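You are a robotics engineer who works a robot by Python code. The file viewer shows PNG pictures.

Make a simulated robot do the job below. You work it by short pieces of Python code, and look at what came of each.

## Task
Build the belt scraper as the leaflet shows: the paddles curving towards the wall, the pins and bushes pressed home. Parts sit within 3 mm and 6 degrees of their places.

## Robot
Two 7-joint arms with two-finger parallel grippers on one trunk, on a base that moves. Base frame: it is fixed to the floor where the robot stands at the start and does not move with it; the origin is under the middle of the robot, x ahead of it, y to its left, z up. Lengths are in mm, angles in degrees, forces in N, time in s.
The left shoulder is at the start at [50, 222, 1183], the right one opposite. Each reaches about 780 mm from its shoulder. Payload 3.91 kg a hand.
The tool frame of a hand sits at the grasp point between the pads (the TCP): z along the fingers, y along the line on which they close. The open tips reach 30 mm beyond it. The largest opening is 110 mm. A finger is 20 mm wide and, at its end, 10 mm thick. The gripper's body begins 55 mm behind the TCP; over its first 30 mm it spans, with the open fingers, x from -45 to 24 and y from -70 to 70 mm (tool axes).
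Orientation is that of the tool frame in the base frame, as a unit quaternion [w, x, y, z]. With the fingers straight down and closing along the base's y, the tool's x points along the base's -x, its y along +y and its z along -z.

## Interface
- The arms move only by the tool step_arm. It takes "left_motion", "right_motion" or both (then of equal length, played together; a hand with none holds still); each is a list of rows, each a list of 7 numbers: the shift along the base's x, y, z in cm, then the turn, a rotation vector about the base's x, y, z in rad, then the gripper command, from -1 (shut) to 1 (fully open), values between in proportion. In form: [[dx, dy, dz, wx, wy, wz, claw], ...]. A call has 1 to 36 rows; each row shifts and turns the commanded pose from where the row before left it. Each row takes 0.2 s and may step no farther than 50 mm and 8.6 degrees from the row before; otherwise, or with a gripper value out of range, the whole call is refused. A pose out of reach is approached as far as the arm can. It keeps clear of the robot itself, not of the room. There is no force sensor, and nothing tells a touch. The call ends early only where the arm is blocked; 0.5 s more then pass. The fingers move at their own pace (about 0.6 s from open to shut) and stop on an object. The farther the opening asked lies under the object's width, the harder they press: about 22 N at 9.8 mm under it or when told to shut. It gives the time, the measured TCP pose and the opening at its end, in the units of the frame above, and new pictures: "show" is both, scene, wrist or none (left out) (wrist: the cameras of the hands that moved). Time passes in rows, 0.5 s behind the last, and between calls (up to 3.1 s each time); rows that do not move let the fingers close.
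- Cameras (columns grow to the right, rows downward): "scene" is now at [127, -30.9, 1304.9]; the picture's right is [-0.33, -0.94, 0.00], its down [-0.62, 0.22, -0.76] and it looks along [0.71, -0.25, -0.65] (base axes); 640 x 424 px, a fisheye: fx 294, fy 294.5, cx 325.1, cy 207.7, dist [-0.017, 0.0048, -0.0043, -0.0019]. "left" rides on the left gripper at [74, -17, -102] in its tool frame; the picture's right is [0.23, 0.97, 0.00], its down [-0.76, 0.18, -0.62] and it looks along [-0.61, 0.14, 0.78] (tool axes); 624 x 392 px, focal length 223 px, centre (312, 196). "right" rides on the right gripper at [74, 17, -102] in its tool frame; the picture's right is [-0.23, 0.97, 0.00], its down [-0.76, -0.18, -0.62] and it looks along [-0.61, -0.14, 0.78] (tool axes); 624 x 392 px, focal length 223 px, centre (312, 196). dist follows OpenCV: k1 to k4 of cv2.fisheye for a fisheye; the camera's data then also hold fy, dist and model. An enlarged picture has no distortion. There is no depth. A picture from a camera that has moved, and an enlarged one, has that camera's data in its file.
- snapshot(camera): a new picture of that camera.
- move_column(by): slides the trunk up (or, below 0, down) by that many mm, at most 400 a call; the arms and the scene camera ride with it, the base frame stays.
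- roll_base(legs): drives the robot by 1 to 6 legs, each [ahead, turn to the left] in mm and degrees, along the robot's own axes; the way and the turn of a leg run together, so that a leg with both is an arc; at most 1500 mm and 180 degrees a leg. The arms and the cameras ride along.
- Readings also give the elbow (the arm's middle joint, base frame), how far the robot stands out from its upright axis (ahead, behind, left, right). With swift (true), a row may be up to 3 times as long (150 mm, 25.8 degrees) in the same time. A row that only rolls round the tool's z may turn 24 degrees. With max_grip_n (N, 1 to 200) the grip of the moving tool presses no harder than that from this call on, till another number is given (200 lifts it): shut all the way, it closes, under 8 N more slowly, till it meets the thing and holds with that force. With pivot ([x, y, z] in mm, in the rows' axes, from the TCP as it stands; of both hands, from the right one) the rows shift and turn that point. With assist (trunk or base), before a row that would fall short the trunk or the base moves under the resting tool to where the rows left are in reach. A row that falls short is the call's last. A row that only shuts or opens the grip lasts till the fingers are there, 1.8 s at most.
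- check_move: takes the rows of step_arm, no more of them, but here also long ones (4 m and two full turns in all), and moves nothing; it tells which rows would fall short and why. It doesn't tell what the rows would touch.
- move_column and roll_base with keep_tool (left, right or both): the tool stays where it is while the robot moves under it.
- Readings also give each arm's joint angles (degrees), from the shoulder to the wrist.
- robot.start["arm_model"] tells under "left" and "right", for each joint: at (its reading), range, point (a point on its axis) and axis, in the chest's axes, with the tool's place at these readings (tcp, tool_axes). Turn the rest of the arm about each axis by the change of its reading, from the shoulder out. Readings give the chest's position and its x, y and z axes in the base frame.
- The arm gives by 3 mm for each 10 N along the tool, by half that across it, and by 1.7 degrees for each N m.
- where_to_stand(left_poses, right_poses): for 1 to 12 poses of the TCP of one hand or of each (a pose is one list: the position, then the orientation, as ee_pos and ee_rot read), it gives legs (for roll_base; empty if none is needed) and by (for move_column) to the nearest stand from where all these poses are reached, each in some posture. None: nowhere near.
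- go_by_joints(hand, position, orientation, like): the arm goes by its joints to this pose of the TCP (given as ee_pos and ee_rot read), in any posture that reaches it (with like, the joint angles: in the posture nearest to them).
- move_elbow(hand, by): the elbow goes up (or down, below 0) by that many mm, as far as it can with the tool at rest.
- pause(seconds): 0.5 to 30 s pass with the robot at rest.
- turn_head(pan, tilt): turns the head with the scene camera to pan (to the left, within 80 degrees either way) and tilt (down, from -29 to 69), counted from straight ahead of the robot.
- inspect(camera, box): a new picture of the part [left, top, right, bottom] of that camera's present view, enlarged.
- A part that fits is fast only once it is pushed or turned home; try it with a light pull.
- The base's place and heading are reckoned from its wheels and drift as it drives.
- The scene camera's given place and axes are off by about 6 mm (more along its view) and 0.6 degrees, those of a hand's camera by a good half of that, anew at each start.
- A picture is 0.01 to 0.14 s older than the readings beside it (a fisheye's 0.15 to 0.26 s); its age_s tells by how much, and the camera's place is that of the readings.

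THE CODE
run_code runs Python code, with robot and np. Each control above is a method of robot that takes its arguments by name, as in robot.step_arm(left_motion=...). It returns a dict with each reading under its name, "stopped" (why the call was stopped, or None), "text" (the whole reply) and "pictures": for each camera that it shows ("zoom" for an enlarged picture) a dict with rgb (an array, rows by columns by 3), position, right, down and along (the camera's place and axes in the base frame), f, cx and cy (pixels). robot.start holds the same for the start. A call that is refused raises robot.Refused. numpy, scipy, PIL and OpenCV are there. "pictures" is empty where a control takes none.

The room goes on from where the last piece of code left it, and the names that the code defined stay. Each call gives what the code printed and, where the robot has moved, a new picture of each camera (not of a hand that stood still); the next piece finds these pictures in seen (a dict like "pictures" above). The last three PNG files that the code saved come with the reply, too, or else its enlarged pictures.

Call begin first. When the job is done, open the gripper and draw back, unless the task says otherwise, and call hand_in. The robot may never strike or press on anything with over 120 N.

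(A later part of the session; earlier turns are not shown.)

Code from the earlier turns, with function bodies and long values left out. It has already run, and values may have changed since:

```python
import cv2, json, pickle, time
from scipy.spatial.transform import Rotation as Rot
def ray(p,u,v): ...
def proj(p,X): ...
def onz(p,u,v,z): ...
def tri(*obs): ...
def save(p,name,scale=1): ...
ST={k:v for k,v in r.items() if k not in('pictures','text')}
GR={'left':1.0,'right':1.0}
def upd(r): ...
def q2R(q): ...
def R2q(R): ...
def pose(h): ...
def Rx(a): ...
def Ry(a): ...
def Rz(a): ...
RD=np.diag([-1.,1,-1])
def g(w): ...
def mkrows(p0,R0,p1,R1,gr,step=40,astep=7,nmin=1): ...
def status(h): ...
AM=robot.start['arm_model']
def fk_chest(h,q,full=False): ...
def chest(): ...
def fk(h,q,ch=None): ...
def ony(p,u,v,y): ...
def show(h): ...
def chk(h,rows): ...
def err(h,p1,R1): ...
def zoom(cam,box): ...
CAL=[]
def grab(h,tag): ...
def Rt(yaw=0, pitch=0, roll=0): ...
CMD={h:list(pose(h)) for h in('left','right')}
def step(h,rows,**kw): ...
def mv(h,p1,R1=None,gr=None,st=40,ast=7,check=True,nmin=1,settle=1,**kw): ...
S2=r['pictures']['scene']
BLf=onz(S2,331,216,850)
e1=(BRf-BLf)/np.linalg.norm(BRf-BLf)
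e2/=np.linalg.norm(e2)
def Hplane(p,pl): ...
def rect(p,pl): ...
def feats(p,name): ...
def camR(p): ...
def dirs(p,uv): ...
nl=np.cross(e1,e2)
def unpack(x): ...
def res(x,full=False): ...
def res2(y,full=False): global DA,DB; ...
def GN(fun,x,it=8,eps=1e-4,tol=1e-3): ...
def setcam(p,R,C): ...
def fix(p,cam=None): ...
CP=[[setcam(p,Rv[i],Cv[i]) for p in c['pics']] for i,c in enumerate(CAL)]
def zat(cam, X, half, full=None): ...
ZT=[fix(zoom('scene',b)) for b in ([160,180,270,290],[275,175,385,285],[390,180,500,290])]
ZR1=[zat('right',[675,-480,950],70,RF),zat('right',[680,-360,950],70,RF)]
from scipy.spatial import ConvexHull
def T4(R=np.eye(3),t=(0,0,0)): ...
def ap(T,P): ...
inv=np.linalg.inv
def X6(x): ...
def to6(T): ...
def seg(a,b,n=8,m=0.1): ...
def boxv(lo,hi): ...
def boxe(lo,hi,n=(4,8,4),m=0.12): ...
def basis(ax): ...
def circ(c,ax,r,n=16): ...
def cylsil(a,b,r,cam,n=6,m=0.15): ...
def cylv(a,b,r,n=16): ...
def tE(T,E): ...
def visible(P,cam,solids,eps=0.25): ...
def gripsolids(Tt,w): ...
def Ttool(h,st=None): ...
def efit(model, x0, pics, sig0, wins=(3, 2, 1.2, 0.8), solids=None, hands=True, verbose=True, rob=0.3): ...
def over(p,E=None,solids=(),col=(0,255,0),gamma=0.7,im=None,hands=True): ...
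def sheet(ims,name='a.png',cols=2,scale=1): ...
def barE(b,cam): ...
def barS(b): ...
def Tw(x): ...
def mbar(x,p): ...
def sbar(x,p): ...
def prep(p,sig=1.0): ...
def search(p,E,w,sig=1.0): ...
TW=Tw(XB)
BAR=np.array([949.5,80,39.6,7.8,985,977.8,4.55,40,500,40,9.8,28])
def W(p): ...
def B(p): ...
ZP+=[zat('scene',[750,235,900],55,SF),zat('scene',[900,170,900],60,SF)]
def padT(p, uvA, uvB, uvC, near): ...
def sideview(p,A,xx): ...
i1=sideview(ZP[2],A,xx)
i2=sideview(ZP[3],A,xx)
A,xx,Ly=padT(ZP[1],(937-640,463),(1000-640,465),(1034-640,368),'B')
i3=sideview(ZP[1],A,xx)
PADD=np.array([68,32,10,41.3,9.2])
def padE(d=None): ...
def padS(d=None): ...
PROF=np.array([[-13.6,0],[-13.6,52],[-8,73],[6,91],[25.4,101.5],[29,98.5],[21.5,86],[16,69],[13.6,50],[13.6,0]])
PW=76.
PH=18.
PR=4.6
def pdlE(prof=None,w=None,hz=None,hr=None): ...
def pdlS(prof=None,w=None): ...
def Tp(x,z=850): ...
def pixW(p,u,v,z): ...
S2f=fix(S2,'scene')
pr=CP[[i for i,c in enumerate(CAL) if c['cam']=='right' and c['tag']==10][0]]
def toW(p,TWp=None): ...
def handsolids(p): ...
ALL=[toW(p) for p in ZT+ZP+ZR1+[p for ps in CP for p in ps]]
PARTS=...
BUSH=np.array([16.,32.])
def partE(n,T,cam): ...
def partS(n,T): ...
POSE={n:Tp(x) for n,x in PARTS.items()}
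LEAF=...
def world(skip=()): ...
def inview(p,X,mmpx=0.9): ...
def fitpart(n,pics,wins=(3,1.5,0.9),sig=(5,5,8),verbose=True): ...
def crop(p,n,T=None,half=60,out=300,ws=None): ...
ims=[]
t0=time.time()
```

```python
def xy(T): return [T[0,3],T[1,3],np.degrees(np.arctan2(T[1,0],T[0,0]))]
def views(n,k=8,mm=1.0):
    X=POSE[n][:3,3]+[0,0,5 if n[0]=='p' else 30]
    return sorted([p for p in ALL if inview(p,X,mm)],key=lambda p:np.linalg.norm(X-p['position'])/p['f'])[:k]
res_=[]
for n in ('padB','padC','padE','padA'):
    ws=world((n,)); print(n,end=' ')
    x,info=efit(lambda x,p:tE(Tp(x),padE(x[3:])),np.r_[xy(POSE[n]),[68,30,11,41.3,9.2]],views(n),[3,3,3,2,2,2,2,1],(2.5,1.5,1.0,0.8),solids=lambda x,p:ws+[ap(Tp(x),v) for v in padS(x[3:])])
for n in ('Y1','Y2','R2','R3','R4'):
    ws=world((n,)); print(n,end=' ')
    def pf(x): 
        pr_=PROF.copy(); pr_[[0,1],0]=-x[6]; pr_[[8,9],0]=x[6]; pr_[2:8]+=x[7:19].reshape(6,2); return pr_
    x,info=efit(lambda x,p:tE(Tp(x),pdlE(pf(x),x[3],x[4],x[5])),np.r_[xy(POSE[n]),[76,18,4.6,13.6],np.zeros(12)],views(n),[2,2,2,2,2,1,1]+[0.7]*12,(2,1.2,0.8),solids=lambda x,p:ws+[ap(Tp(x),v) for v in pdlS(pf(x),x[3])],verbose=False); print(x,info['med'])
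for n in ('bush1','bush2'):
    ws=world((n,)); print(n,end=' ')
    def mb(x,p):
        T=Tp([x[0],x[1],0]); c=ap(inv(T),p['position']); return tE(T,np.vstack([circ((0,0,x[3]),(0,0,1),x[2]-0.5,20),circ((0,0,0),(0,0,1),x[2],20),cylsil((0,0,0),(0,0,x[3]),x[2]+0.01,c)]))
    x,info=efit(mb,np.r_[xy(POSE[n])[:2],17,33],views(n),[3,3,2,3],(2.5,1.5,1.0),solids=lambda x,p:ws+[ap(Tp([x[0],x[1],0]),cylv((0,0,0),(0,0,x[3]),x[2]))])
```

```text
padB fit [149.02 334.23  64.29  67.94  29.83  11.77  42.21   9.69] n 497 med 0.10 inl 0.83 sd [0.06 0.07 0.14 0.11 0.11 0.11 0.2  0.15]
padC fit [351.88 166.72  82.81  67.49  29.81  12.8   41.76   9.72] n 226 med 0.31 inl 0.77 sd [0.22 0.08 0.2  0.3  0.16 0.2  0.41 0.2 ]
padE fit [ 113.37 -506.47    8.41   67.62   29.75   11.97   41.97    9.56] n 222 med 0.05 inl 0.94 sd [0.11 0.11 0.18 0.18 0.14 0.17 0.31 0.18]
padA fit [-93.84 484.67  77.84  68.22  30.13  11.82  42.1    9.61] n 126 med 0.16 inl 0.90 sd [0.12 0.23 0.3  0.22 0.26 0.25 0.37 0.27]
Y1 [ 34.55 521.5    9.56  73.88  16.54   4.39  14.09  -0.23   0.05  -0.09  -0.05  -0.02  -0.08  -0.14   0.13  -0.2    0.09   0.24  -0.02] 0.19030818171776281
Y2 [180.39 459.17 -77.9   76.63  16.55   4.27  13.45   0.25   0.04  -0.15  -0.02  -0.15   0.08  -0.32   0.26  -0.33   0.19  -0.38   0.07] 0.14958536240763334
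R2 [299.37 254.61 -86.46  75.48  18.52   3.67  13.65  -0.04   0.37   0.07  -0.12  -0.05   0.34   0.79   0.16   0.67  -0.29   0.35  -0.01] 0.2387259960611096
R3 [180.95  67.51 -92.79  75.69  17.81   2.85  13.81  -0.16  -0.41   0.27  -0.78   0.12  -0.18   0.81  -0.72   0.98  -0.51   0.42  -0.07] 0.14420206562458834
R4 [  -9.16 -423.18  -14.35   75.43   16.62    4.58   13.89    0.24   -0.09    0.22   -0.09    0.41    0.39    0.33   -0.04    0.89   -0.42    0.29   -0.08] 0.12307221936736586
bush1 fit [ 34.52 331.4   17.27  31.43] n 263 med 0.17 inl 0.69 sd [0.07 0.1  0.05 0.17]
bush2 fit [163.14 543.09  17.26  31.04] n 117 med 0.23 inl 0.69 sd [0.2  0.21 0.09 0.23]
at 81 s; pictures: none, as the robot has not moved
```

```python
PADD=np.array([68,30,12,42,9.6]); PW=75.7; PH=16.5; PR=4.45; PROF[[0,1],0]=-13.8; PROF[[8,9],0]=13.8; PROF[5:8,0]+=0.3; BUSH=np.array([17.3,31.3])
POSE['padC']=Tp([352,166.7,82.8]); POSE['R1']=Tp([329.5,445.5,-159.5])
for n in POSE: print(n,end=' '); fitpart(n,views(n,8,1.3),wins=(2,1.2,0.9))
LIM={h:np.array(AM[h]['range']) for h in AM}
def ik_chest(h,p,R,q0,it=60,marg=3):
    q=np.array(q0,float); lo=LIM[h][:,0]+marg; hi=LIM[h][:,1]-marg; q=np.clip(q,lo,hi)
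    for _ in range(it):
        pc,Rc,pts,axs=fk_chest(h,q,True); e=np.r_[p-pc,200*Rot.from_matrix(R@Rc.T).as_rotvec()]
        if np.abs(e).max()<0.1: break
        J=np.vstack([np.cross(axs,pc-pts).T,200*axs.T])*np.pi/180
        act=np.ones(7,bool)
        for _ in range(3):
            Ja=J*act; dq=Ja.T@np.linalg.solve(Ja@Ja.T+0.02*np.eye(6),e)
            bad=((q<=lo+1e-6)&(dq<0))|((q>=hi-1e-6)&(dq>0))
            if not bad.any(): break
            act&=~bad
        dq*=min(1,20/max(np.abs(dq).max(),1e-9)); q=np.clip(q+dq,lo,hi)
    return q,np.abs(e).max()
def iks(h,Tb,ch=None,n=25,seed=0,marg=3):
    c,C=ch or chest(); p=C.T@(Tb[:3,3]-c); R=C.T@Tb[:3,:3]; rg=np.random.default_rng(seed); out=[]
    for k in range(n):
        q0=ST[h+'_joint angles'] if k==0 else rg.uniform(LIM[h][:,0],LIM[h][:,1])
        q,e=ik_chest(h,p,R,q0,marg=marg)
        if e<0.5: out.append(q)
    return out
def margin(h,q): return float(np.minimum(q-LIM[h][:,0],LIM[h][:,1]-q).min())
p,R=pose('right')
for p1,a in [([520,-720,1050],(0,-20,45)),([520,-700,1080],(0,-10,55)),([500,-680,1050],(-20,-20,45)),([500,-720,1060],(-60,-45,0)),([520,-720,1100],(-80,-50,0))]:
    print(p1,a,Rt(*a)[:,2],chk('right',mkrows(*CMD['right'],p1,Rt(*a),1.0)))
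```

```text
padA fit [-93.83 484.35  77.68] n 431 med 0.12 inl 0.91 sd [0.04 0.04 0.15]
padB fit [148.95 334.16  64.28] n 492 med 0.16 inl 0.85 sd [0.05 0.04 0.14]
padC fit [352.31 166.57  82.81] n 353 med 0.38 inl 0.69 sd [0.09 0.05 0.16]
padD fit [287.26  55.3    2.63] n 308 med 0.18 inl 0.81 sd [0.07 0.05 0.19]
padE fit [ 113.49 -506.4     8.49] n 550 med 0.13 inl 0.93 sd [0.03 0.05 0.1 ]
padF fit [ 209.98 -474.78   79.34] n 162 med 0.16 inl 0.75 sd [0.1  0.09 0.25]
Y1 fit [ 34.28 521.42   8.66] n 611 med 0.22 inl 0.75 sd [0.03 0.07 0.06]
Y2 fit [180.41 459.35 -77.79] n 733 med 0.27 inl 0.71 sd [0.05 0.05 0.08]
R1 fit [ 330.49  443.49 -159.3 ] n 326 med 0.20 inl 0.80 sd [0.08 0.08 0.16]
R2 fit [299.56 254.67 -86.26] n 610 med 0.25 inl 0.71 sd [0.09 0.03 0.06]
R3 fit [180.64  67.39 -92.78] n 654 med 0.24 inl 0.76 sd [0.07 0.03 0.06]
R4 fit [  -9.13 -423.16  -14.33] n 725 med 0.19 inl 0.86 sd [0.03 0.05 0.06]
bush1 fit [ 34.58 331.46   0.  ] n 253 med 0.22 inl 0.74 sd [0.06 0.07 0.  ]
bush2 fit [164.01 541.85   0.  ] n 253 med 0.35 inl 0.61 sd [0.08 0.09 0.  ]
[520, -720, 1050] (0, -20, 45) [-0.2   0.72 -0.66] None
[520, -700, 1080] (0, -10, 55) [-0.05  0.82 -0.56] None
[500, -680, 1050] (-20, -20, 45) [ 0.06  0.74 -0.66] None
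[500, -720, 1060] (-60, -45, 0) [-0.32  0.63 -0.71] None
[520, -720, 1100] (-80, -50, 0) [-0.09  0.76 -0.64] None
at 81 s; pictures: scene
```

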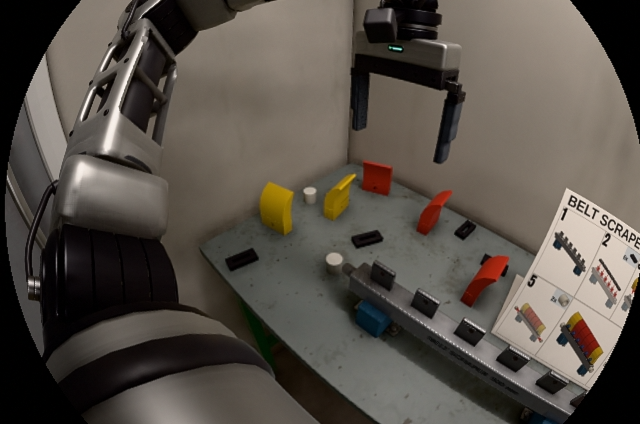

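```python
mv('right',[520,-700,1080],Rt(0,-10,55)); status('right')
Q=fix(robot.snapshot(camera='right')['pictures']['right'],'right'); Qw=toW(Q)
im=over(Qw)
rb=W([ST['chest position'][0],ST['chest position'][1],0]); print(rb)
for dx,col in((0,(255,255,0)),(100,(0,255,0)),(150,(0,200,255)),(200,(255,0,0))):
    im=over(Qw,seg((rb[0]+dx,rb[1]-100,500),(rb[0]+dx,rb[1]-100,1300),33,0),im=im,col=col)
im=over(Qw,seg((rb[0]-100,rb[1]-100,850),(rb[0]+200,rb[1]-100,850),33,0),im=im,col=(255,255,255))
save(im,'a.png',2)
```

```text
right pos [ 520.3 -700.8 1075.9] z [-0.05  0.82 -0.56] y [0.17 0.56 0.81] w 110.2 elb [270.7, -747.6, 1122.6] J [-53.8, 68.6, 68.0, 95.0, -43.8, 115.7, -169.5] t 83.6
[-363.12    7.48    0.  ]
at 84 s; pictures: scene, right, a.png
```

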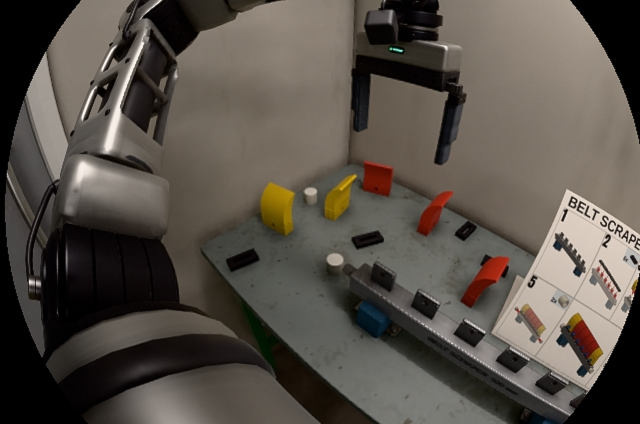

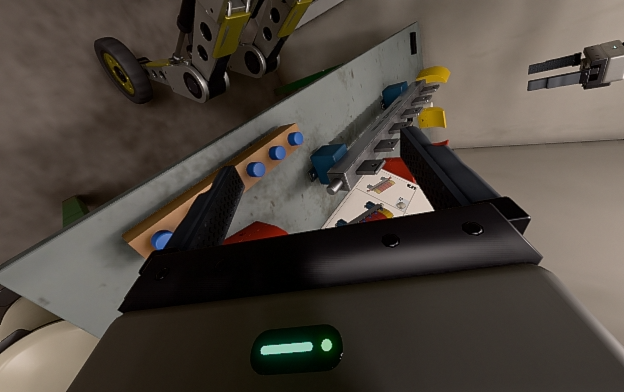

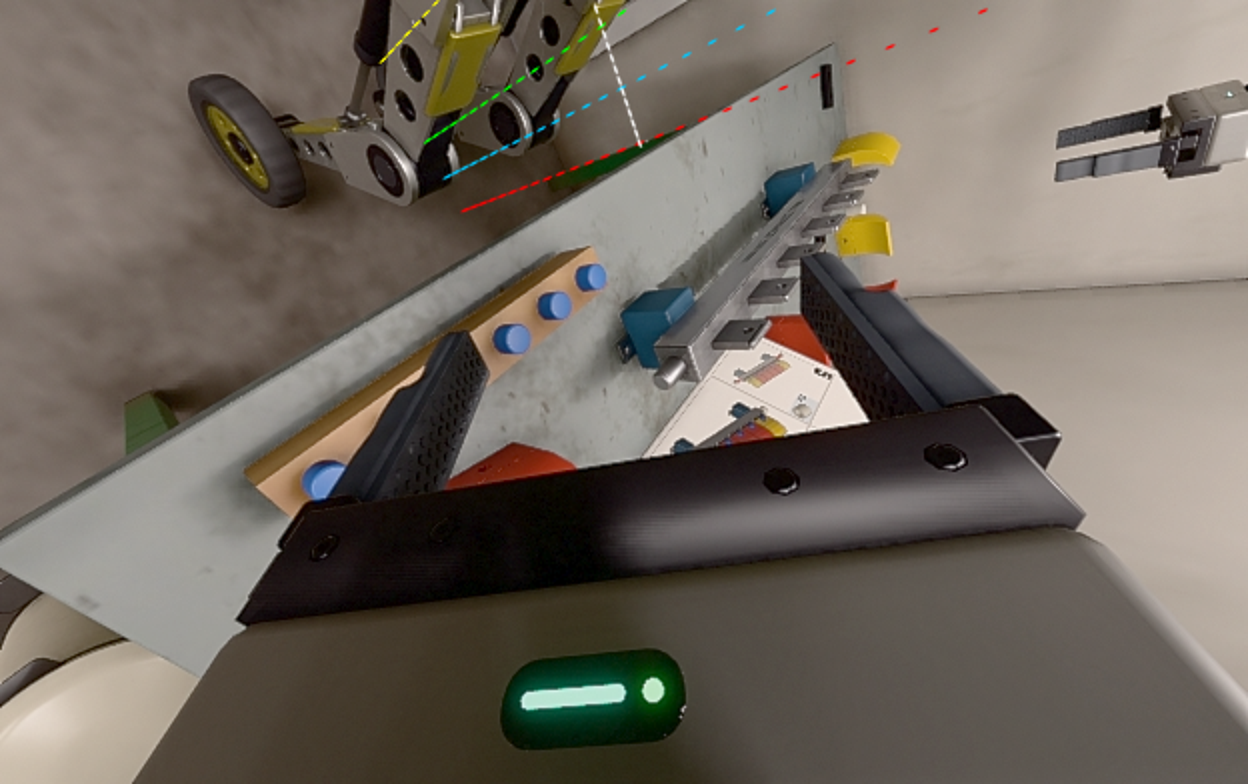

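```python
for p1,R_ in [([470,-680,1090],Rz(25)@Rt(0,-10,55)),([470,-660,1090],Rz(15)@Rt(0,-10,50)),([400,-720,1090],Rz(5)@Rt(0,-10,55))]:
    c=chk('right',mkrows(*CMD['right'],p1,R_,1.0)); print(c)
    if not c: break
mv('right',p1,R_); status('right')
Q=fix(robot.snapshot(camera='right')['pictures']['right'],'right'); Qw=toW(Q)
im=over(Qw)
for dx,col in((0,(255,255,0)),(100,(0,255,0)),(150,(0,200,255)),(200,(255,0,0))):
    im=over(Qw,seg((rb[0]+dx,rb[1]-100,500),(rb[0]+dx,rb[1]-100,1300),33,0),im=im,col=col)
im=over(Qw,seg((rb[0]-100,rb[1]-100,850),(rb[0]+200,rb[1]-100,850),33,0),im=im,col=(255,255,255))
save(im,'a.png',2)
```

```text
right hand would fall short: row 1, 2, 3, 4 (row 1: joint 6, 7 at its end (1 is at the shoulder); short by 7.0 mm and 3.0 degrees; another posture of the arm reaches the last pose; with assist the robot looks for a place from which the rows are in reach)
right hand would fall short: row 2, 3 (row 2: joint 1, 6, 7 at its end (1 is at the shoulder); short by 22.0 mm and 6.0 degrees; another posture of the arm reaches the last pose; with assist the robot looks for a place from which the rows are in reach)
right hand would fall short: row 1, 2, 3, 4 (row 1: joint 1, 6, 7 at its end (1 is at the shoulder); short by 15.0 mm and 1.0 degrees; another posture of the arm reaches the last pose; with assist the robot looks for a place from which the rows are in reach)
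Traceback (most recent call last):
  File "code39", line 5, in <module>
    mv('right',p1,R_); status('right')
    ~~^^^^^^^^^^^^^^^
  File "code20", line 20, in mv
    if c: raise RuntimeError(c)
          ^^^^^^^^^^^^^^^^^^^^^
RuntimeError: right hand would fall short: row 1, 2, 3, 4 (row 1: joint 1, 6, 7 at its end (1 is at the shoulder); short by 15.0 mm and 1.0 degrees; another posture of the arm reaches the last pose; with assist the robot looks for a place from which the rows are in reach)
at 84 s; pictures: scene
```

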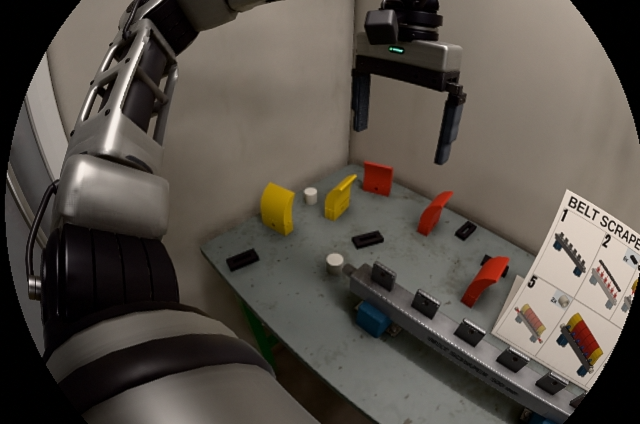

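```python
p1,R0=CMD['right']
for a in (75,-75):
    c=chk('right',mkrows(*CMD['right'],p1,R0@Rz(a),1.0)); print(a,c)
    if not c: break
mv('right',p1,R0@Rz(a)); status('right')
Q=fix(robot.snapshot(camera='right')['pictures']['right'],'right'); Qw=toW(Q)
im=over(Qw)
for dx,col in((0,(255,255,0)),(100,(0,255,0)),(150,(0,200,255)),(200,(255,0,0))):
    im=over(Qw,seg((rb[0]+dx,rb[1]-100,500),(rb[0]+dx,rb[1]-100,1300),33,0),im=im,col=col)
im=over(Qw,seg((rb[0]-100,rb[1]-100,850),(rb[0]+200,rb[1]-100,850),33,0),im=im,col=(255,255,255))
save(im,'a.png',2)
```

```text
75 None
right pos [ 520.2 -700.  1079.7] z [-0.05  0.82 -0.56] y [1.   0.09 0.04] w 110.2 elb [264.8, -750.7, 1131.8] J [-57.2, 69.0, 70.0, 95.2, -43.0, 114.7, -95.2] t 86.2
at 86 s; pictures: scene, right, a.png
```

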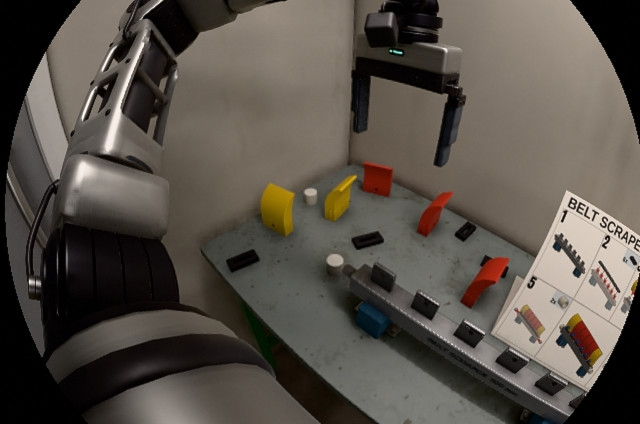

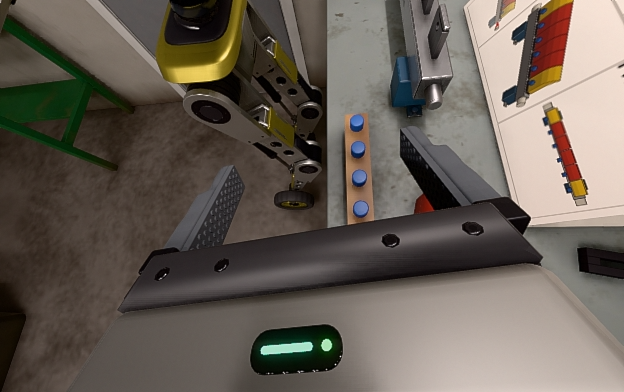

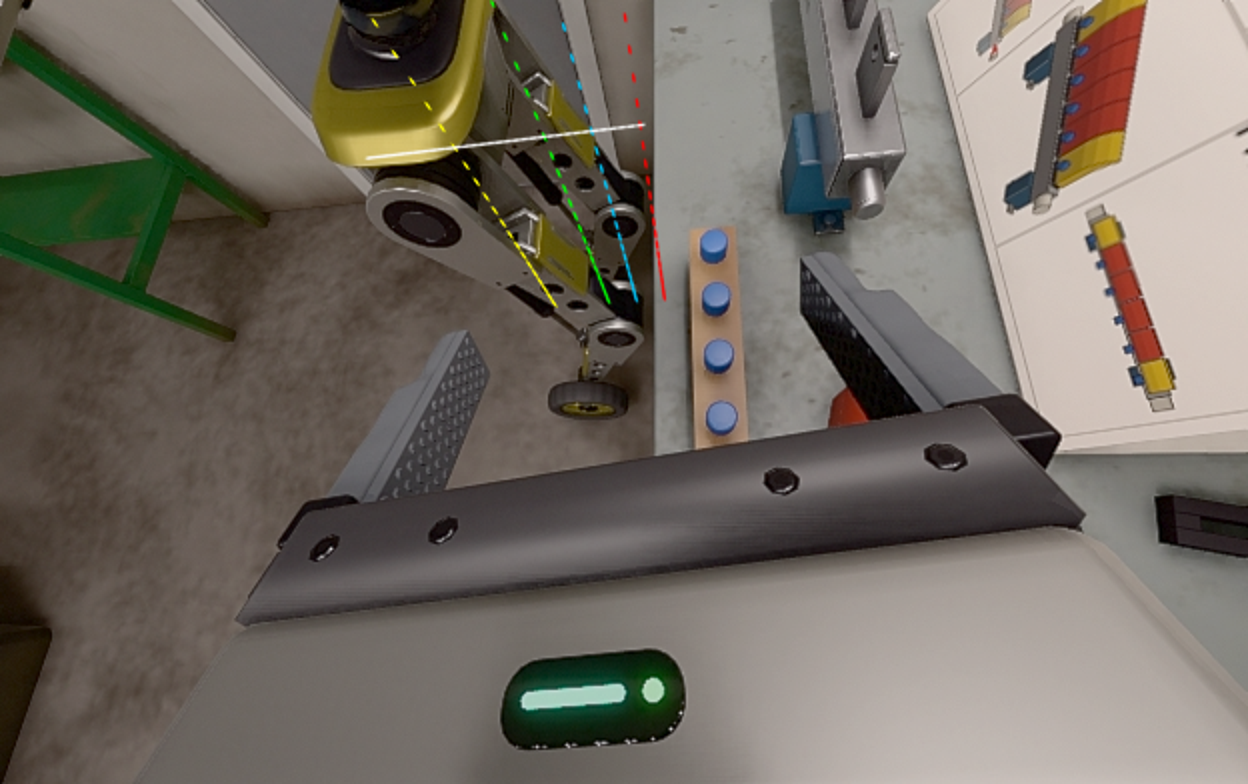

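```python
def TB(Tw_): return TW@Tw_
def RW(yaw=0,pitch=0,roll=0): return Rz(yaw)@Ry(-pitch)@Rx(roll)@RD
def cmdW(h): return inv(TW)@T4(CMD[h][1],CMD[h][0])
def measW(h): return inv(TW)@Ttool(h)
def mvW(h,T,**kw): Tb=TW@T; return mv(h,Tb[:3,3],Tb[:3,:3],**kw)
mvW('right',T4(RW(-90),(40,-230,1180))); status('right')
r=upd(robot.turn_head(pan=0,tilt=10)); SF=toW(fix(r['pictures']['scene'],'scene'))
def gboxes(h,w):
    k=-1 if h=='left' else 1
    return [((-10,w/2,0),(10,w/2+10,30)),((-10,-w/2-10,0),(10,-w/2,30)),((-11,w/2,-55),(11,w/2+17,0)),((-11,-w/2-17,-55),(11,-w/2,0)),((-45,-70,-85),(24,70,-55)),((-45,-70,-125),(30,70,-85)),((-42,-42,-235),(42,42,-125)),((55,17*k-22,-140),(108,17*k+22,-92))]
ims=[]
for h in('left','right'):
    T=measW(h); z=toW(zat('scene',ap(Ttool(h),[0,0,-80]),100,fix(r['pictures']['scene'],'scene')))
    E=tE(T,np.vstack([boxe(a,b,(12,12,12),0.02) for a,b in gboxes(h,110)])); ims.append(over(z,E,hands=False))
sheet(ims)
```

```text
right pos [ 707.4 -504.4 1177.8] z [-0.01  0.   -1.  ] y [ 1.   -0.06 -0.01] w 110.2 elb [496.3, -694.4, 1327.5] J [-44.2, 130.7, 65.9, 102.0, -59.5, 96.4, -42.1] t 88.6
at 90 s; pictures: scene, right, a.png
```

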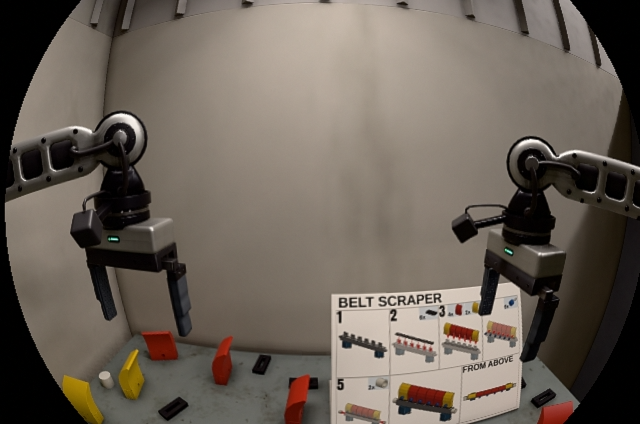

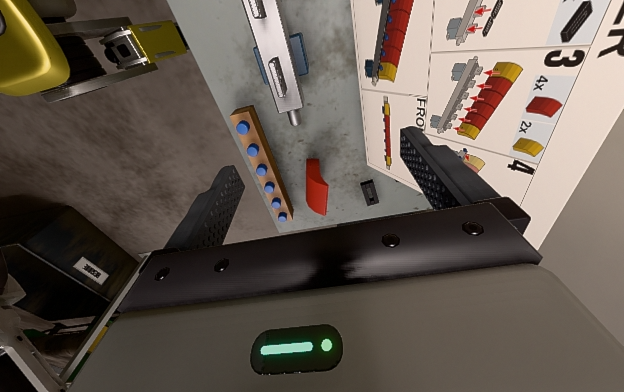

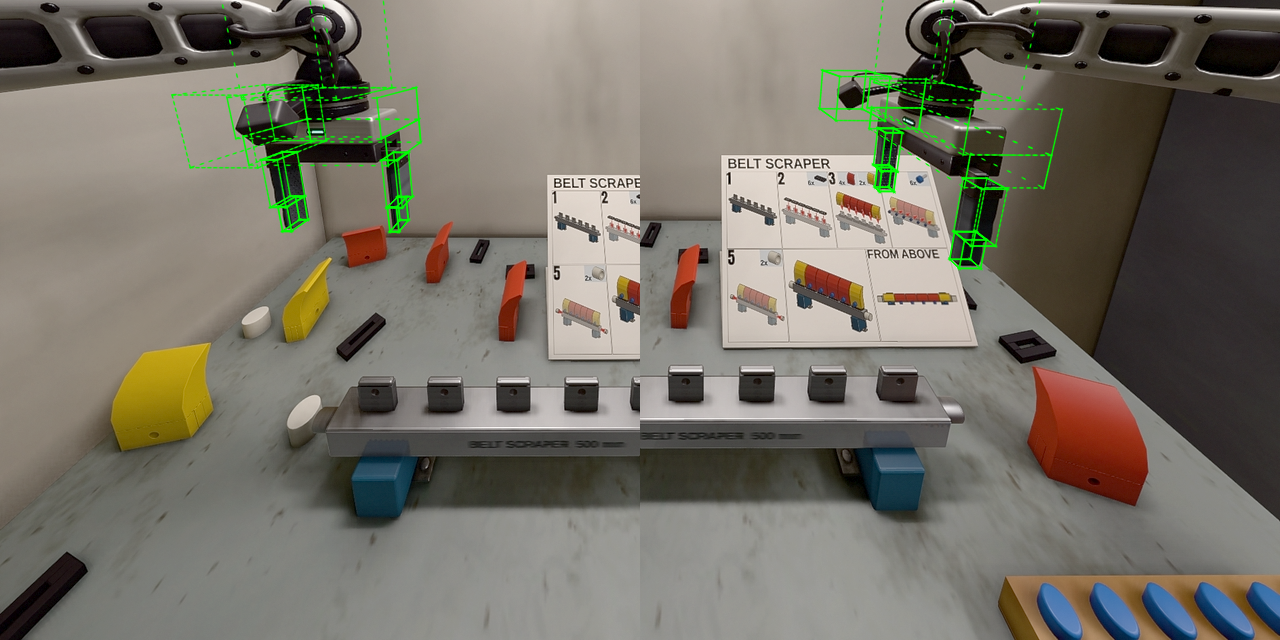

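```python
def rebase(fn):
    # run a base/trunk move, and carry the commanded poses along
    old={h:inv(Ttool(h))@T4(CMD[h][1],CMD[h][0]) for h in CMD}; r=upd(fn())
    for h in CMD:
        T=Ttool(h); CMD[h]=[T[:3,3],T[:3,:3]]
    if r['stopped']: print('STOPPED',r['stopped'])
    return r
def head(pan,tilt):
    r=upd(robot.turn_head(pan=float(pan),tilt=float(tilt))); s=fix(r['pictures']['scene'],'scene'); s['st']=dict(ST); return s
def lookat(Xw):
    c,C=chest(); d=C.T@(B(Xw)-(c+C@np.array([125,0,120.])))
    return head(np.clip(np.degrees(np.arctan2(d[1],d[0])),-79,79),np.clip(np.degrees(np.arctan2(-d[2],np.hypot(d[0],d[1]))),-28,68))
PLACED=[]
def refE(cam): return barE(BAR,cam)
def relocate(wins=(5,2.5,1.2,0.8),show=True):
    global TW
    s=lookat([0,0,960]); ps=[zat('scene',B([0,y,960]),62,s) for y in(170,0,-170)]
    x0=xy(TW); ws=world()
    x,info=efit(lambda x,p:tE(Tw(x),refE(ap(inv(Tw(x)),p['position']))),x0,ps,[10,10,2],wins,solids=lambda x,p:[ap(Tw(x),v) for v in ws])
    print('shift',x-x0); TW=Tw(x); print('robot in W',W(chest()[0]),ST['robot x, y, heading'][2]-x[2])
    if show: sheet([over(toW(p),refE(toW(p)['position']),ws) for p in ps],cols=3,scale=0.7)
r=rebase(lambda: robot.roll_base(legs=[[68,0]])); print(ST['robot x, y, heading'],ST['chest position'])
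relocate()
```

```text
[385.5, -248.5, -3.5] [385.5, -247.7, 1182.6]
fit [ 679.55 -272.41   -3.17] n 228 med 0.12 inl 0.96 sd [0.06 0.06 0.02]
shift [-1.32  0.27 -0.03]
robot in W [-295.16    8.38 1182.7 ] -0.32598316253217874
at 93 s; pictures: scene, right, left, a.png
```

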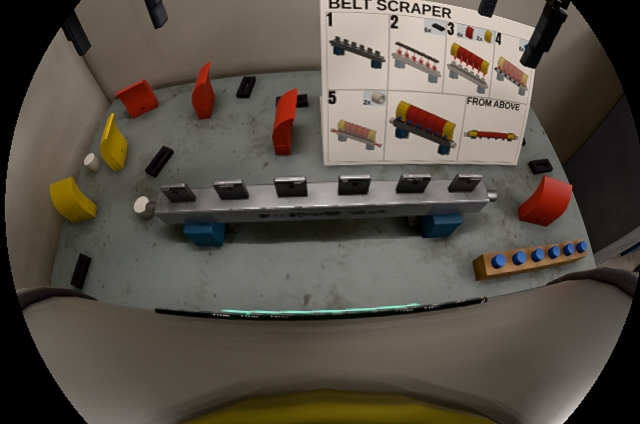

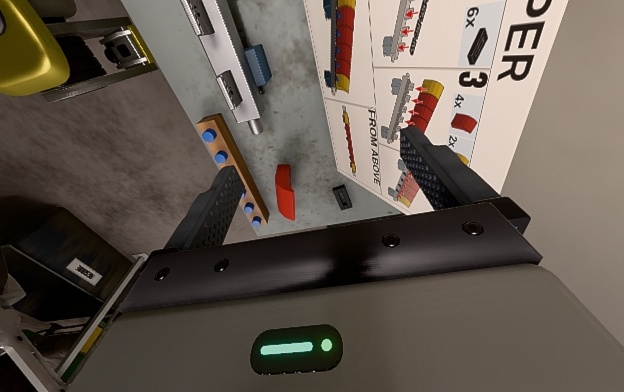

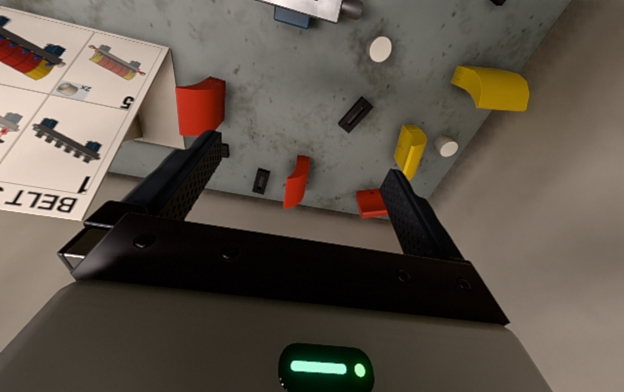

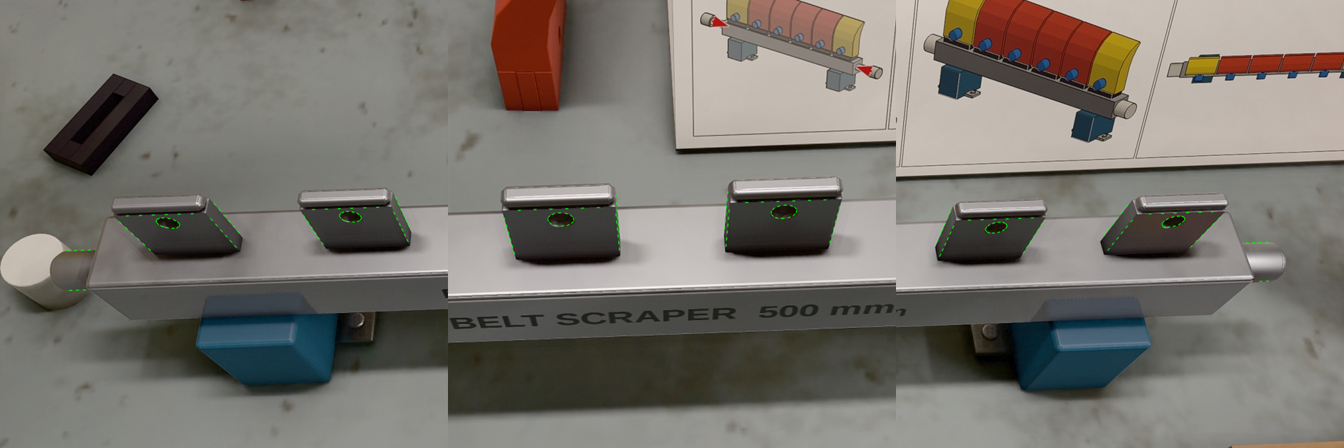

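```python
LEAFW=np.vstack([LEAF,[[265,-5,850],[265,-420,850]]])
FIX={'leaf':LEAFW,'table':boxv((-155,-605,810),(450,605,850)),'wallL':boxv((-1500,618,0),(1000,900,2500)),'wallB':boxv((450,-2000,0),(900,900,2500)),
     'holder':boxv((-135,-540,850),(-80,-245,905)),'footL':boxv((-38,150,850),(38,215,910)),'footR':boxv((-38,-215,850),(38,-150,910)),'stubs':cylv((0,-279,929.5),(0,279,929.5),10)}
def surf(lo,hi,d=7):
    ax=[np.linspace(a,b,max(2,int(abs(b-a)/d)+2)) for a,b in zip(lo,hi)]; G=np.stack(np.meshgrid(*ax,indexing='ij'),-1); m=np.zeros(G.shape[:3],bool)
    m[[0,-1]]=True; m[:,[0,-1]]=True; m[:,:,[0,-1]]=True; return G[m]
from functools import lru_cache
@lru_cache(64)
def gpts(h,w):
    k=-1 if h=='left' else 1; bx=gboxes(h,w)[:4]+[((-45,-70,-85),(24,70,-55)),((-30,-65,-112),(30,65,-85)),((-38,-38,-150),(38,38,-112)),((-45,-45,-232),(45,45,-150)),((55,17*k-22,-140),(105,17*k+22,-90))]
    return np.vstack([surf(a,b,5 if i<4 else 9) for i,(a,b) in enumerate(bx)])
def obstacles(skip=()):
    o={k:[v] for k,v in FIX.items()}; o['bar']=barS(BAR)
    for n,T in POSE.items(): o[n]=partS(n,T)
    return {k:[(ConvexHull(v).equations,v.min(0),v.max(0)) for v in vs] for k,vs in o.items() if k not in skip}
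def dists(P,ob,far=40):
    lo,hi=P.min(0),P.max(0); out={}
    for k,vs in ob.items():
        d=1e9
        for eq,a,b in vs:
            if (a-hi).max()>far or (lo-b).max()>far: continue
            s=((P>a-far)&(P<b+far)).all(1)
            if s.any():
                Q=P[s]; dd=np.maximum((Q@eq[:,:3].T+eq[:,3]).max(1),np.where((e:=np.linalg.norm(np.maximum(np.maximum(a-Q,Q-b),0),axis=1))>0,e,-1e9)); d=min(d,dd.min())
        if d<far: out[k]=round(float(d),1)
    return out
HELD={'left':None,'right':None}   # (name, T part in tool)
def heldpts(n):
    if n.startswith('pad'): return surf((-15,-34,0),(15,34,12),5)
    if n.startswith('bush'): return cylv((0,0,0),(0,0,31),17.3)
    if n.startswith('pin'): return np.vstack([cylv((0,0,0),(0,0,18),11),cylv((0,0,-34),(0,0,-17),4)])
    return np.vstack([pdlE()[:,:3],surf((-13.8,-38,0),(13.8,38,50),8)])
def clr(h,T,w,skip=(),ob=None,held=True):
    P=gpts(h,int(round(w)))
    if held and HELD[h]: P=np.vstack([P,ap(HELD[h][1],heldpts(HELD[h][0]))]); skip=tuple(skip)+(HELD[h][0],)
    return dists(ap(T,P),ob or obstacles(skip))
def interp(T0,T1,n):
    w=Rot.from_matrix(T1[:3,:3]@T0[:3,:3].T).as_rotvec()
    return [T4(Rot.from_rotvec(w*t).as_matrix()@T0[:3,:3],T0[:3,3]+(T1[:3,3]-T0[:3,3])*t) for t in np.linspace(0,1,n+1)[1:]]
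def nsteps(T0,T1,d=15,a=5): return int(max(1,np.linalg.norm(T1[:3,3]-T0[:3,3])/d,np.degrees(np.linalg.norm(Rot.from_matrix(T1[:3,:3]@T0[:3,:3].T).as_rotvec()))/a))+1
def pathclr(h,Ts,w,skip=(),T0=None):
    T0=cmdW(h) if T0 is None else T0; out={}; ob=obstacles(tuple(skip)+((HELD[h][0],) if HELD[h] else ()))
    o='right' if h=='left' else 'left'; To=measW(o); oc=[ap(To,boxv((-45,-72,-232),(108,72,32)))]
    ob['otherhand']=[(ConvexHull(v).equations,v.min(0),v.max(0)) for v in oc]
    for T1 in Ts:
        for T in interp(T0,T1,nsteps(T0,T1)):
            for k,d in clr(h,T,w,ob=ob).items(): out[k]=min(out.get(k,1e9),d)
        T0=T1
    return out
def pathrows(h,Ts,gr=None,st=40,ast=7,T0=None):
    T0=TW@(cmdW(h) if T0 is None else T0); rows=[]; gr=GR[h] if gr is None else gr
    for T in Ts:
        T1=TW@T; rows+=mkrows(T0[:3,3],T0[:3,:3],T1[:3,3],T1[:3,:3],gr,st,ast); T0=T1
    return rows
def reach(h,Ts):
    for st,ast in((40,7),(80,14),(150,25)):
        rows=pathrows(h,Ts,st=st,ast=ast)
        if len(rows)<=36: break
    return chk(h,rows)
def go(h,Ts,w=None,minc=8,skip=(),st=40,ast=7,settle=1,**kw):
    if not isinstance(Ts,list): Ts=[Ts]
    gr=GR[h] if w is None else g(w); wn=ST[h+'_grip_width']
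    c=pathclr(h,Ts,wn,skip)
    if w is not None and not HELD[h]:
        for k,d in pathclr(h,Ts,w,skip).items(): c[k]=min(c.get(k,1e9),d)
    if c and min(c.values())<minc: raise RuntimeError('clearance %s'%c)
    m=reach(h,Ts)
    if m: raise RuntimeError(m)
    r=step(h,pathrows(h,Ts,gr,st,ast)+[[0,0,0,0,0,0,gr]]*settle,**kw)
    if r['stopped']: raise RuntimeError(r['stopped'])
    return r
def Tr(x=0,y=0,z=0): return T4(np.eye(3),(x,y,z))
def TR(R): return T4(R)
def padgrasp(kind,flip=0,lean=0,off=0,tipz=2.0):
    # tool pose in the pad's frame. kind 'w': across the width, 'e': by the ends; lean>0: the wrist leans to the camera's side
    R=Rz((90 if kind=='w' else 0)+180*flip)@RD@Ry(-lean)
    d=np.array([0,off,0]) if kind=='w' else np.array([off,0,0])
    tip=np.array([0,0,tipz+10*abs(np.sin(np.radians(lean)))*0.8])+d
    c=np.array([0,0,7.])+d
    # put the finger's middle line through c, with the tip's middle at the wanted height
    tip=c+R[:,2]*(tip[2]-c[2])/R[2,2]
    return T4(R,tip-30*R[:,2])
def seat(i,flip=0,z=949.5): return T4(Rz(180*flip),(0,(3.5-i)*80,z))
def describe(h,T,w,skip=()):
    qs=iks(h,TW@T,n=8); q=max(qs,key=lambda q:margin(h,q)) if qs else None
    print('  tcp',T[:3,3],'z',T[:3,2],'x',T[:3,0],clr(h,T,w,skip),'IK',None if q is None else q.round())
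for n,h,gs in [('padF','right',[('e',0,15),('e',1,-15),('e',0,-15),('e',1,15)]),('padE','right',[('w',0,0),('w',1,0)]),('padD','left',[('w',0,-25,8),('w',1,25,8)]),('padC','left',[('w',0,25),('w',1,-25),('w',0,-25),('w',1,25)]),('padB','left',[('w',0,0),('w',1,0)]),('padA','left',[('w',0,0),('w',1,0)])]:
    for a in gs:
        print(n,a); describe(h,POSE[n]@padgrasp(*a),90 if a[0]=='e' else 50,(n,'table'))
```

```text
padF ('e', 0, 15)
  tcp [ 208.69 -481.64  883.05] z [ 0.05  0.25 -0.97] x [-0.18 -0.95 -0.26] {'leaf': 21.3, 'padE': 22.1} IK [  93.   19.  133.   44. -115.  -74. -137.]
padF ('e', 1, -15)
  tcp [ 208.69 -481.64  883.05] z [ 0.05  0.25 -0.97] x [0.18 0.95 0.26] {'leaf': -14.2, 'padE': 22.1} IK [ 84.  14. 110.  44. -89. -84.  41.]
padF ('e', 0, -15)
  tcp [ 211.27 -467.92  883.05] z [-0.05 -0.25 -0.97] x [-0.18 -0.95  0.26] {'leaf': -22.5, 'padE': 28.5} IK [  92.   -3.  121.   62. -121.  -55. -127.]
padF ('e', 1, 15)
  tcp [ 211.27 -467.92  883.05] z [-0.05 -0.25 -0.97] x [ 0.18  0.95 -0.26] {'leaf': -44.0, 'padE': 28.5} IK [  90.   -4.  116.   62. -115.  -57.   51.]
padE ('w', 0, 0)
  tcp [ 113.49 -506.4   882.  ] z [ 0.  0. -1.] x [ 0.15 -0.99  0.  ] {'leaf': 31.7, 'padF': 26.2, 'R4': 22.3} IK [ 89.   2. 111.  79.  87.  70.   1.]
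padE ('w', 1, 0)
  tcp [ 113.49 -506.4   882.  ] z [ 0.  0. -1.] x [-0.15  0.99  0.  ] {'leaf': 36.9, 'padF': 26.2, 'R4': 29.3} IK [ 89.   1. 110.  79. -93. -70.   1.]
padD ('w', 0, -25, 8)
  tcp [286.35  75.2  882.57] z [ 0.02 -0.42 -0.91] x [ 0.04 -0.91  0.42] {'leaf': 22.7, 'R3': 10.2} IK [  86.   15. -113.   50.  -53.   56.  -65.]
padD ('w', 1, 25, 8)
  tcp [286.35  75.2  882.57] z [ 0.02 -0.42 -0.91] x [-0.04  0.91 -0.42] {'R2': 2.0, 'R3': 6.7} IK [  52.   -2.  -14.   50. -146.   94.  109.]
padC ('w', 0, 25)
  tcp [364.14 165.07 882.57] z [-0.42  0.05 -0.91] x [ 0.9  -0.11 -0.42] {'wallB': -72.1, 'R2': 14.5} IK None
padC ('w', 1, -25)
  tcp [364.14 165.07 882.57] z [-0.42  0.05 -0.91] x [-0.9   0.11  0.42] {'wallB': -57.5, 'R2': 33.5} IK None
padC ('w', 0, -25)
  tcp [340.48 168.06 882.57] z [ 0.42 -0.05 -0.91] x [ 0.9  -0.11  0.42] {'R2': -8.3} IK [  50.   11.  -32.   62. -155.   79.   15.]
padC ('w', 1, 25)
  tcp [340.48 168.06 882.57] z [ 0.42 -0.05 -0.91] x [-0.9   0.11 -0.42] {'R2': -7.9} IK [  91.   21. -122.   62.  -91.   43. -139.]
padB ('w', 0, 0)
  tcp [148.95 334.16 882.  ] z [ 0.  0. -1.] x [ 0.9  -0.43  0.  ] {'Y2': 9.7} IK [  41.  -20.   44.   96.  -44. -112.  107.]
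padB ('w', 1, 0)
  tcp [148.95 334.16 882.  ] z [ 0.  0. -1.] x [-0.9   0.43  0.  ] {'Y2': 15.1} IK [ 110.  -17.  140.   96. -111.  -46.  -88.]
padA ('w', 0, 0)
  tcp [-93.83 484.35 882.  ] z [ 0.  0. -1.] x [ 0.98 -0.21  0.  ] {'Y1': 39.7} IK [ 97.   6. 118. 123. -80. -62.  39.]
padA ('w', 1, 0)
  tcp [-93.83 484.35 882.  ] z [ 0.  0. -1.] x [-0.98  0.21  0.  ] {} IK [ 90.   2. 114. 123. 103.  70.  40.]
at 93 s; pictures: none, as the robot has not moved
```

```python
go('left',T4(RW(0),(90,130,1150)),w=50,settle=4); status('left')
s=lookat(ap(measW('left'),[0,0,-50])); z=toW(zat('scene',ap(Ttool('left'),[0,0,-50]),105,s)); T=measW('left')
ims=[]
for xoff in (22,10):
    pl=dict(o=ap(T,[xoff,90,-130]),a=-T[:3,1],b=T[:3,2],w=180,h=170,s=3.5); im=rect(z,pl)[0]; im=(255*(im/255.)**0.6).astype(np.uint8)
    for k in range(-80,81,10): cv2.line(im,(int((90-k)*3.5),0),(int((90-k)*3.5),700),(0,0,255) if k%50 else (0,255,0),1)
    for k in range(-120,41,10): cv2.line(im,(0,int((130+k)*3.5)),(700,int((130+k)*3.5)),(0,0,255) if k%50 else (0,255,0),1)
    ims.append(im)
sheet(ims)
```

```text
left pos [ 773.8 -146.2 1150.6] z [-0. -0. -1.] y [ 0.05  1.   -0.  ] w 50.5 elb [648.3, 115.2, 1355.9] J [132.8, 35.0, -111.4, 107.3, -55.8, 85.4, -115.2] t 94.5
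at 96 s; pictures: scene, left, a.png
```

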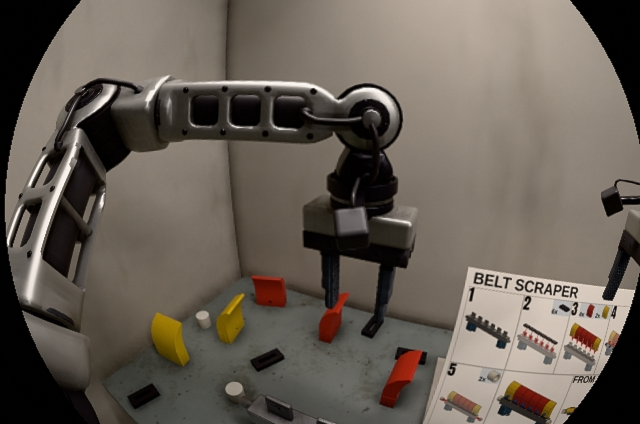

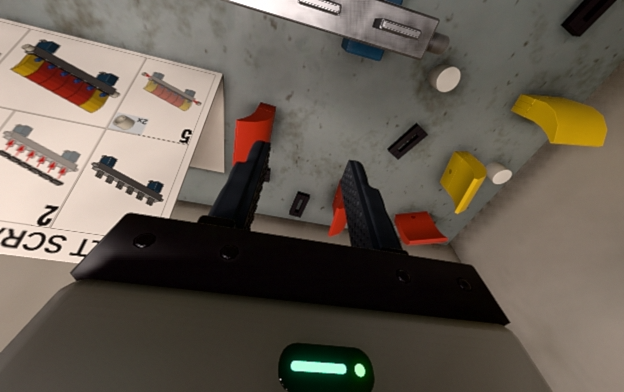

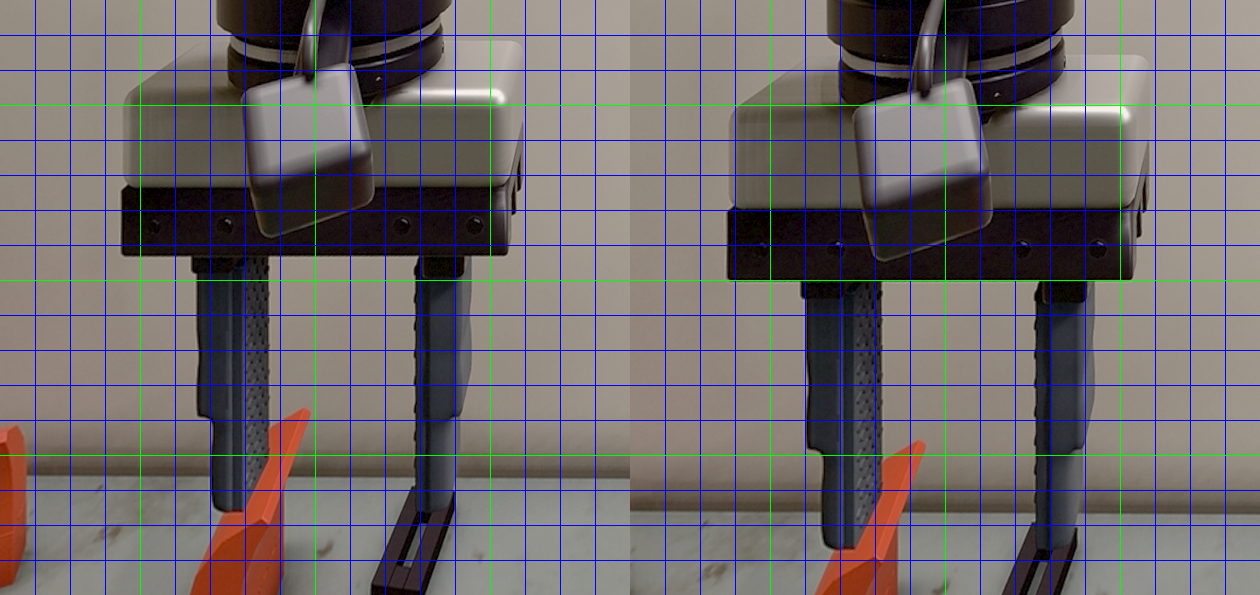

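```python
def toT(p,h):
    Ti=inv(Ttool(h,p['st'])); q=setcam(p,Ti[:3,:3]@camR(p),ap(Ti,p['position'])); q['Ti']=Ti; return q
z=toT(fix(zoom('left',[220,120,400,233])),'left'); print(z['position'],z['along'])
ims=[]
for yy in (-25.2,25.2):
    pl=dict(o=np.array([-20,yy,40.]),a=np.array([1.,0,0]),b=np.array([0,0,-1.]),w=40,h=70,s=9); im=rect(z,pl)[0]; im=(255*(im/255.)**0.5).astype(np.uint8)
    for k in range(-10,11,10): cv2.line(im,((k+20)*9,0),((k+20)*9,700),(0,0,255),1)
    for k in range(-20,41,10): cv2.line(im,(0,(40-k)*9),(700,(40-k)*9),(0,0,255) if k!=30 else (0,255,0),1)
    ims.append(im)
sheet(ims+[over(z,gamma=0.5)],cols=3)
```

```text
[ 75.03 -15.48 -99.48] [-0.61  0.15  0.78]
at 96 s; pictures: a.png
```

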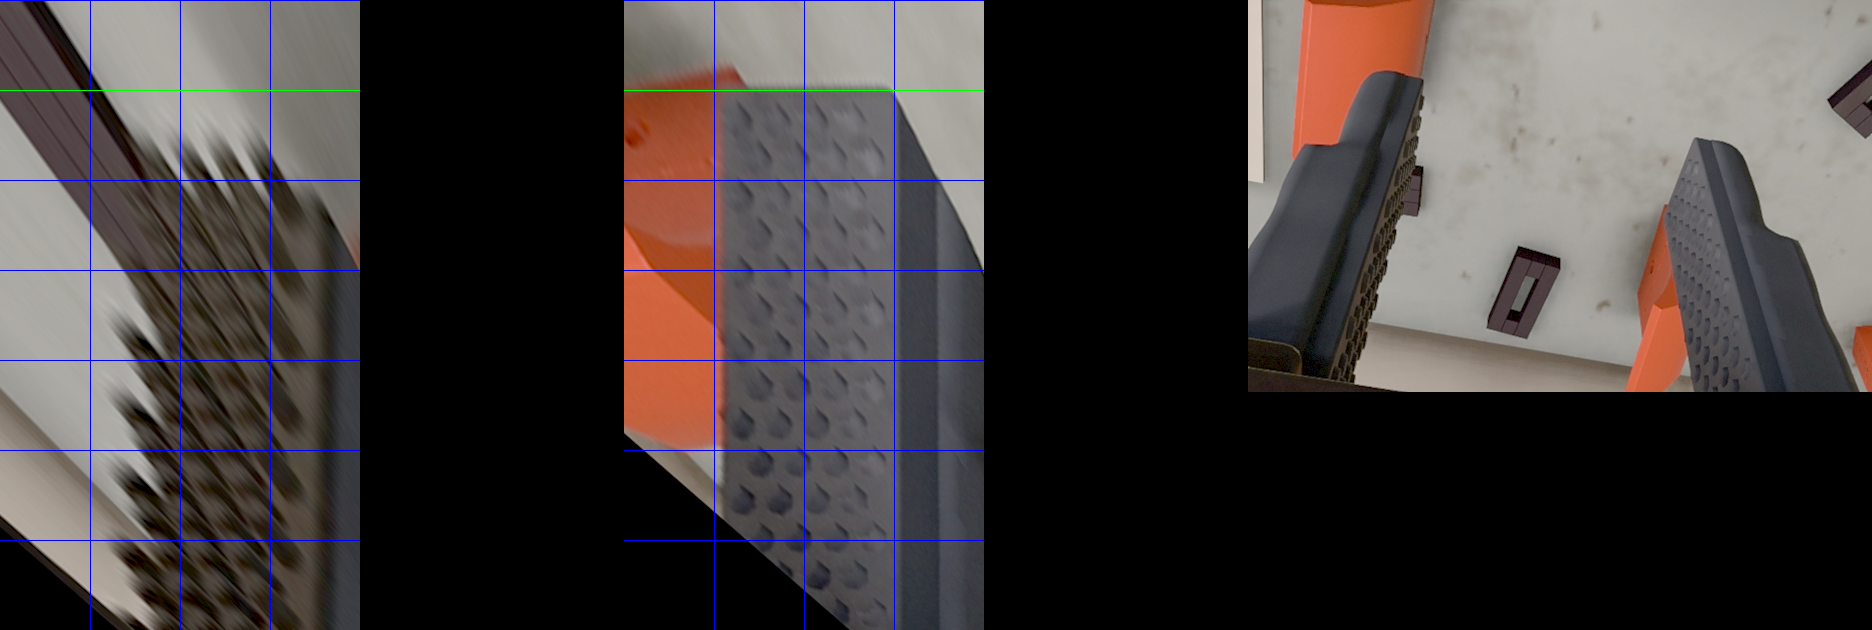

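```python
@lru_cache(64)
def gpts(h,w):
    k=-1 if h=='left' else 1
    bx=[((-10,w/2,0),(10,w/2+10,30)),((-10,-w/2-10,0),(10,-w/2,30)),((-11,w/2,-55),(11,w/2+15.5,0)),((-11,-w/2-15.5,-55),(11,-w/2,0)),((-45,-57,-85),(24,57,-55)),((-35,-57,-108),(26,57,-85)),((-38,-38,-150),(38,38,-108)),((-45,-45,-232),(45,45,-150)),((60,17*k-22,-138),(105,17*k+22,-90))]
    return np.vstack([surf(a,b,5 if i<4 else 9) for i,(a,b) in enumerate(bx)])
def ikW(h,T,q0,marg=2):
    c,C=chest(); Tb=TW@T; q,e=ik_chest(h,C.T@(Tb[:3,3]-c),C.T@Tb[:3,:3],q0,marg=marg); return q,e
def elbW(h,q): return W(fk(h,q)[2][3])
def showik(h,T,n=30):
    qs=iks(h,TW@T,n=n); qs=[q for q in qs if elbW(h,q)[2]>1150]
    for q in sorted(qs,key=lambda q:-margin(h,q))[:6]: print('   ',q.round(),elbW(h,q).round())
ql=np.array(ST['left_joint angles']); qm=ql*[1,1,-1,1,-1,1,-1]
print(W(fk('right',qm)[0]),fk('right',qm)[1],elbW('right',qm))
TF=POSE['padF']@padgrasp('e',0,15)
for nm,T in (('RD',T4(RW(0),(60,-260,1220))),('F',TF),('Fseat0',seat(6)@inv(POSE['padF'])@TF),('Fseat1',seat(6,1)@inv(POSE['padF'])@TF),('E0',POSE['padE']@padgrasp('w',0)),('E1',POSE['padE']@padgrasp('w',1)),('Es0',seat(5)@padgrasp('w',0)),('Es1',seat(5)@padgrasp('w',1))):
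    for q0 in (qm,qm+[0,0,0,0,-180,-2*qm[5],-180]):
        q,e=ikW('right',T,q0); print(nm,q.round(),round(e,1),elbW('right',q).round())
```

```text
[ -91.15 -455.42  988.86] [[-0.61  0.71  0.36]
 [ 0.73  0.31  0.62]
 [ 0.32  0.64 -0.7 ]] [ -72.25 -400.84 1335.85]
RD [166. -21. 145. 103.  28.  82. 141.] 14.8 [-163. -118. 1453.]
RD [ 166.  -21.  145.  103. -152.  -82.  -39.] 14.8 [-163. -118. 1453.]
F [ 96.  23. 145.  43.  51.  70.  47.] 0.0 [  21. -344. 1196.]
F [  96.   24.  145.   43. -129.  -70. -133.] 0.0 [  21. -344. 1196.]
Fseat0 [139. -21. 145. 142.  91.  53.  76.] 52.6 [ -51. -119. 1386.]
Fseat0 [ 139.  -21.  145.  142.  -89.  -53. -104.] 52.6 [ -51. -119. 1386.]
Fseat1 [168.  42. 145. 142. 150. -16. 170.] 96.0 [-187. -420. 1390.]
Fseat1 [ 132.  -21.  145.  121. -126.  -64.  119.] 55.8 [ -27. -119. 1361.]
E0 [113.  20. 145.  79.  38.  42.  18.] 0.1 [  11. -330. 1276.]
E0 [ 113.   21.  145.   79. -142.  -42. -162.] 0.1 [  11. -330. 1276.]
E1 [ 91.  -5. 110.  83.  95.  70. 170.] 47.4 [  51. -206. 1181.]
E1 [ 100.    8.  126.   79. -110.  -57.    4.] 0.0 [  43. -272. 1225.]
Es0 [138. -21. 145. 142.  83.  63.  -6.] 100.5 [ -46. -119. 1382.]
Es0 [ 144.  -21.  145.  142. -107.  -61. -170.] 103.9 [ -69. -119. 1402.]
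Es1 [136. -21. 145. 142.  86.  63. 170.] 99.9 [ -40. -119. 1376.]
Es1 [138. -21. 145. 142. -97. -63.  -6.] 100.4 [ -46. -119. 1382.]
at 96 s; pictures: none, as the robot has not moved
```

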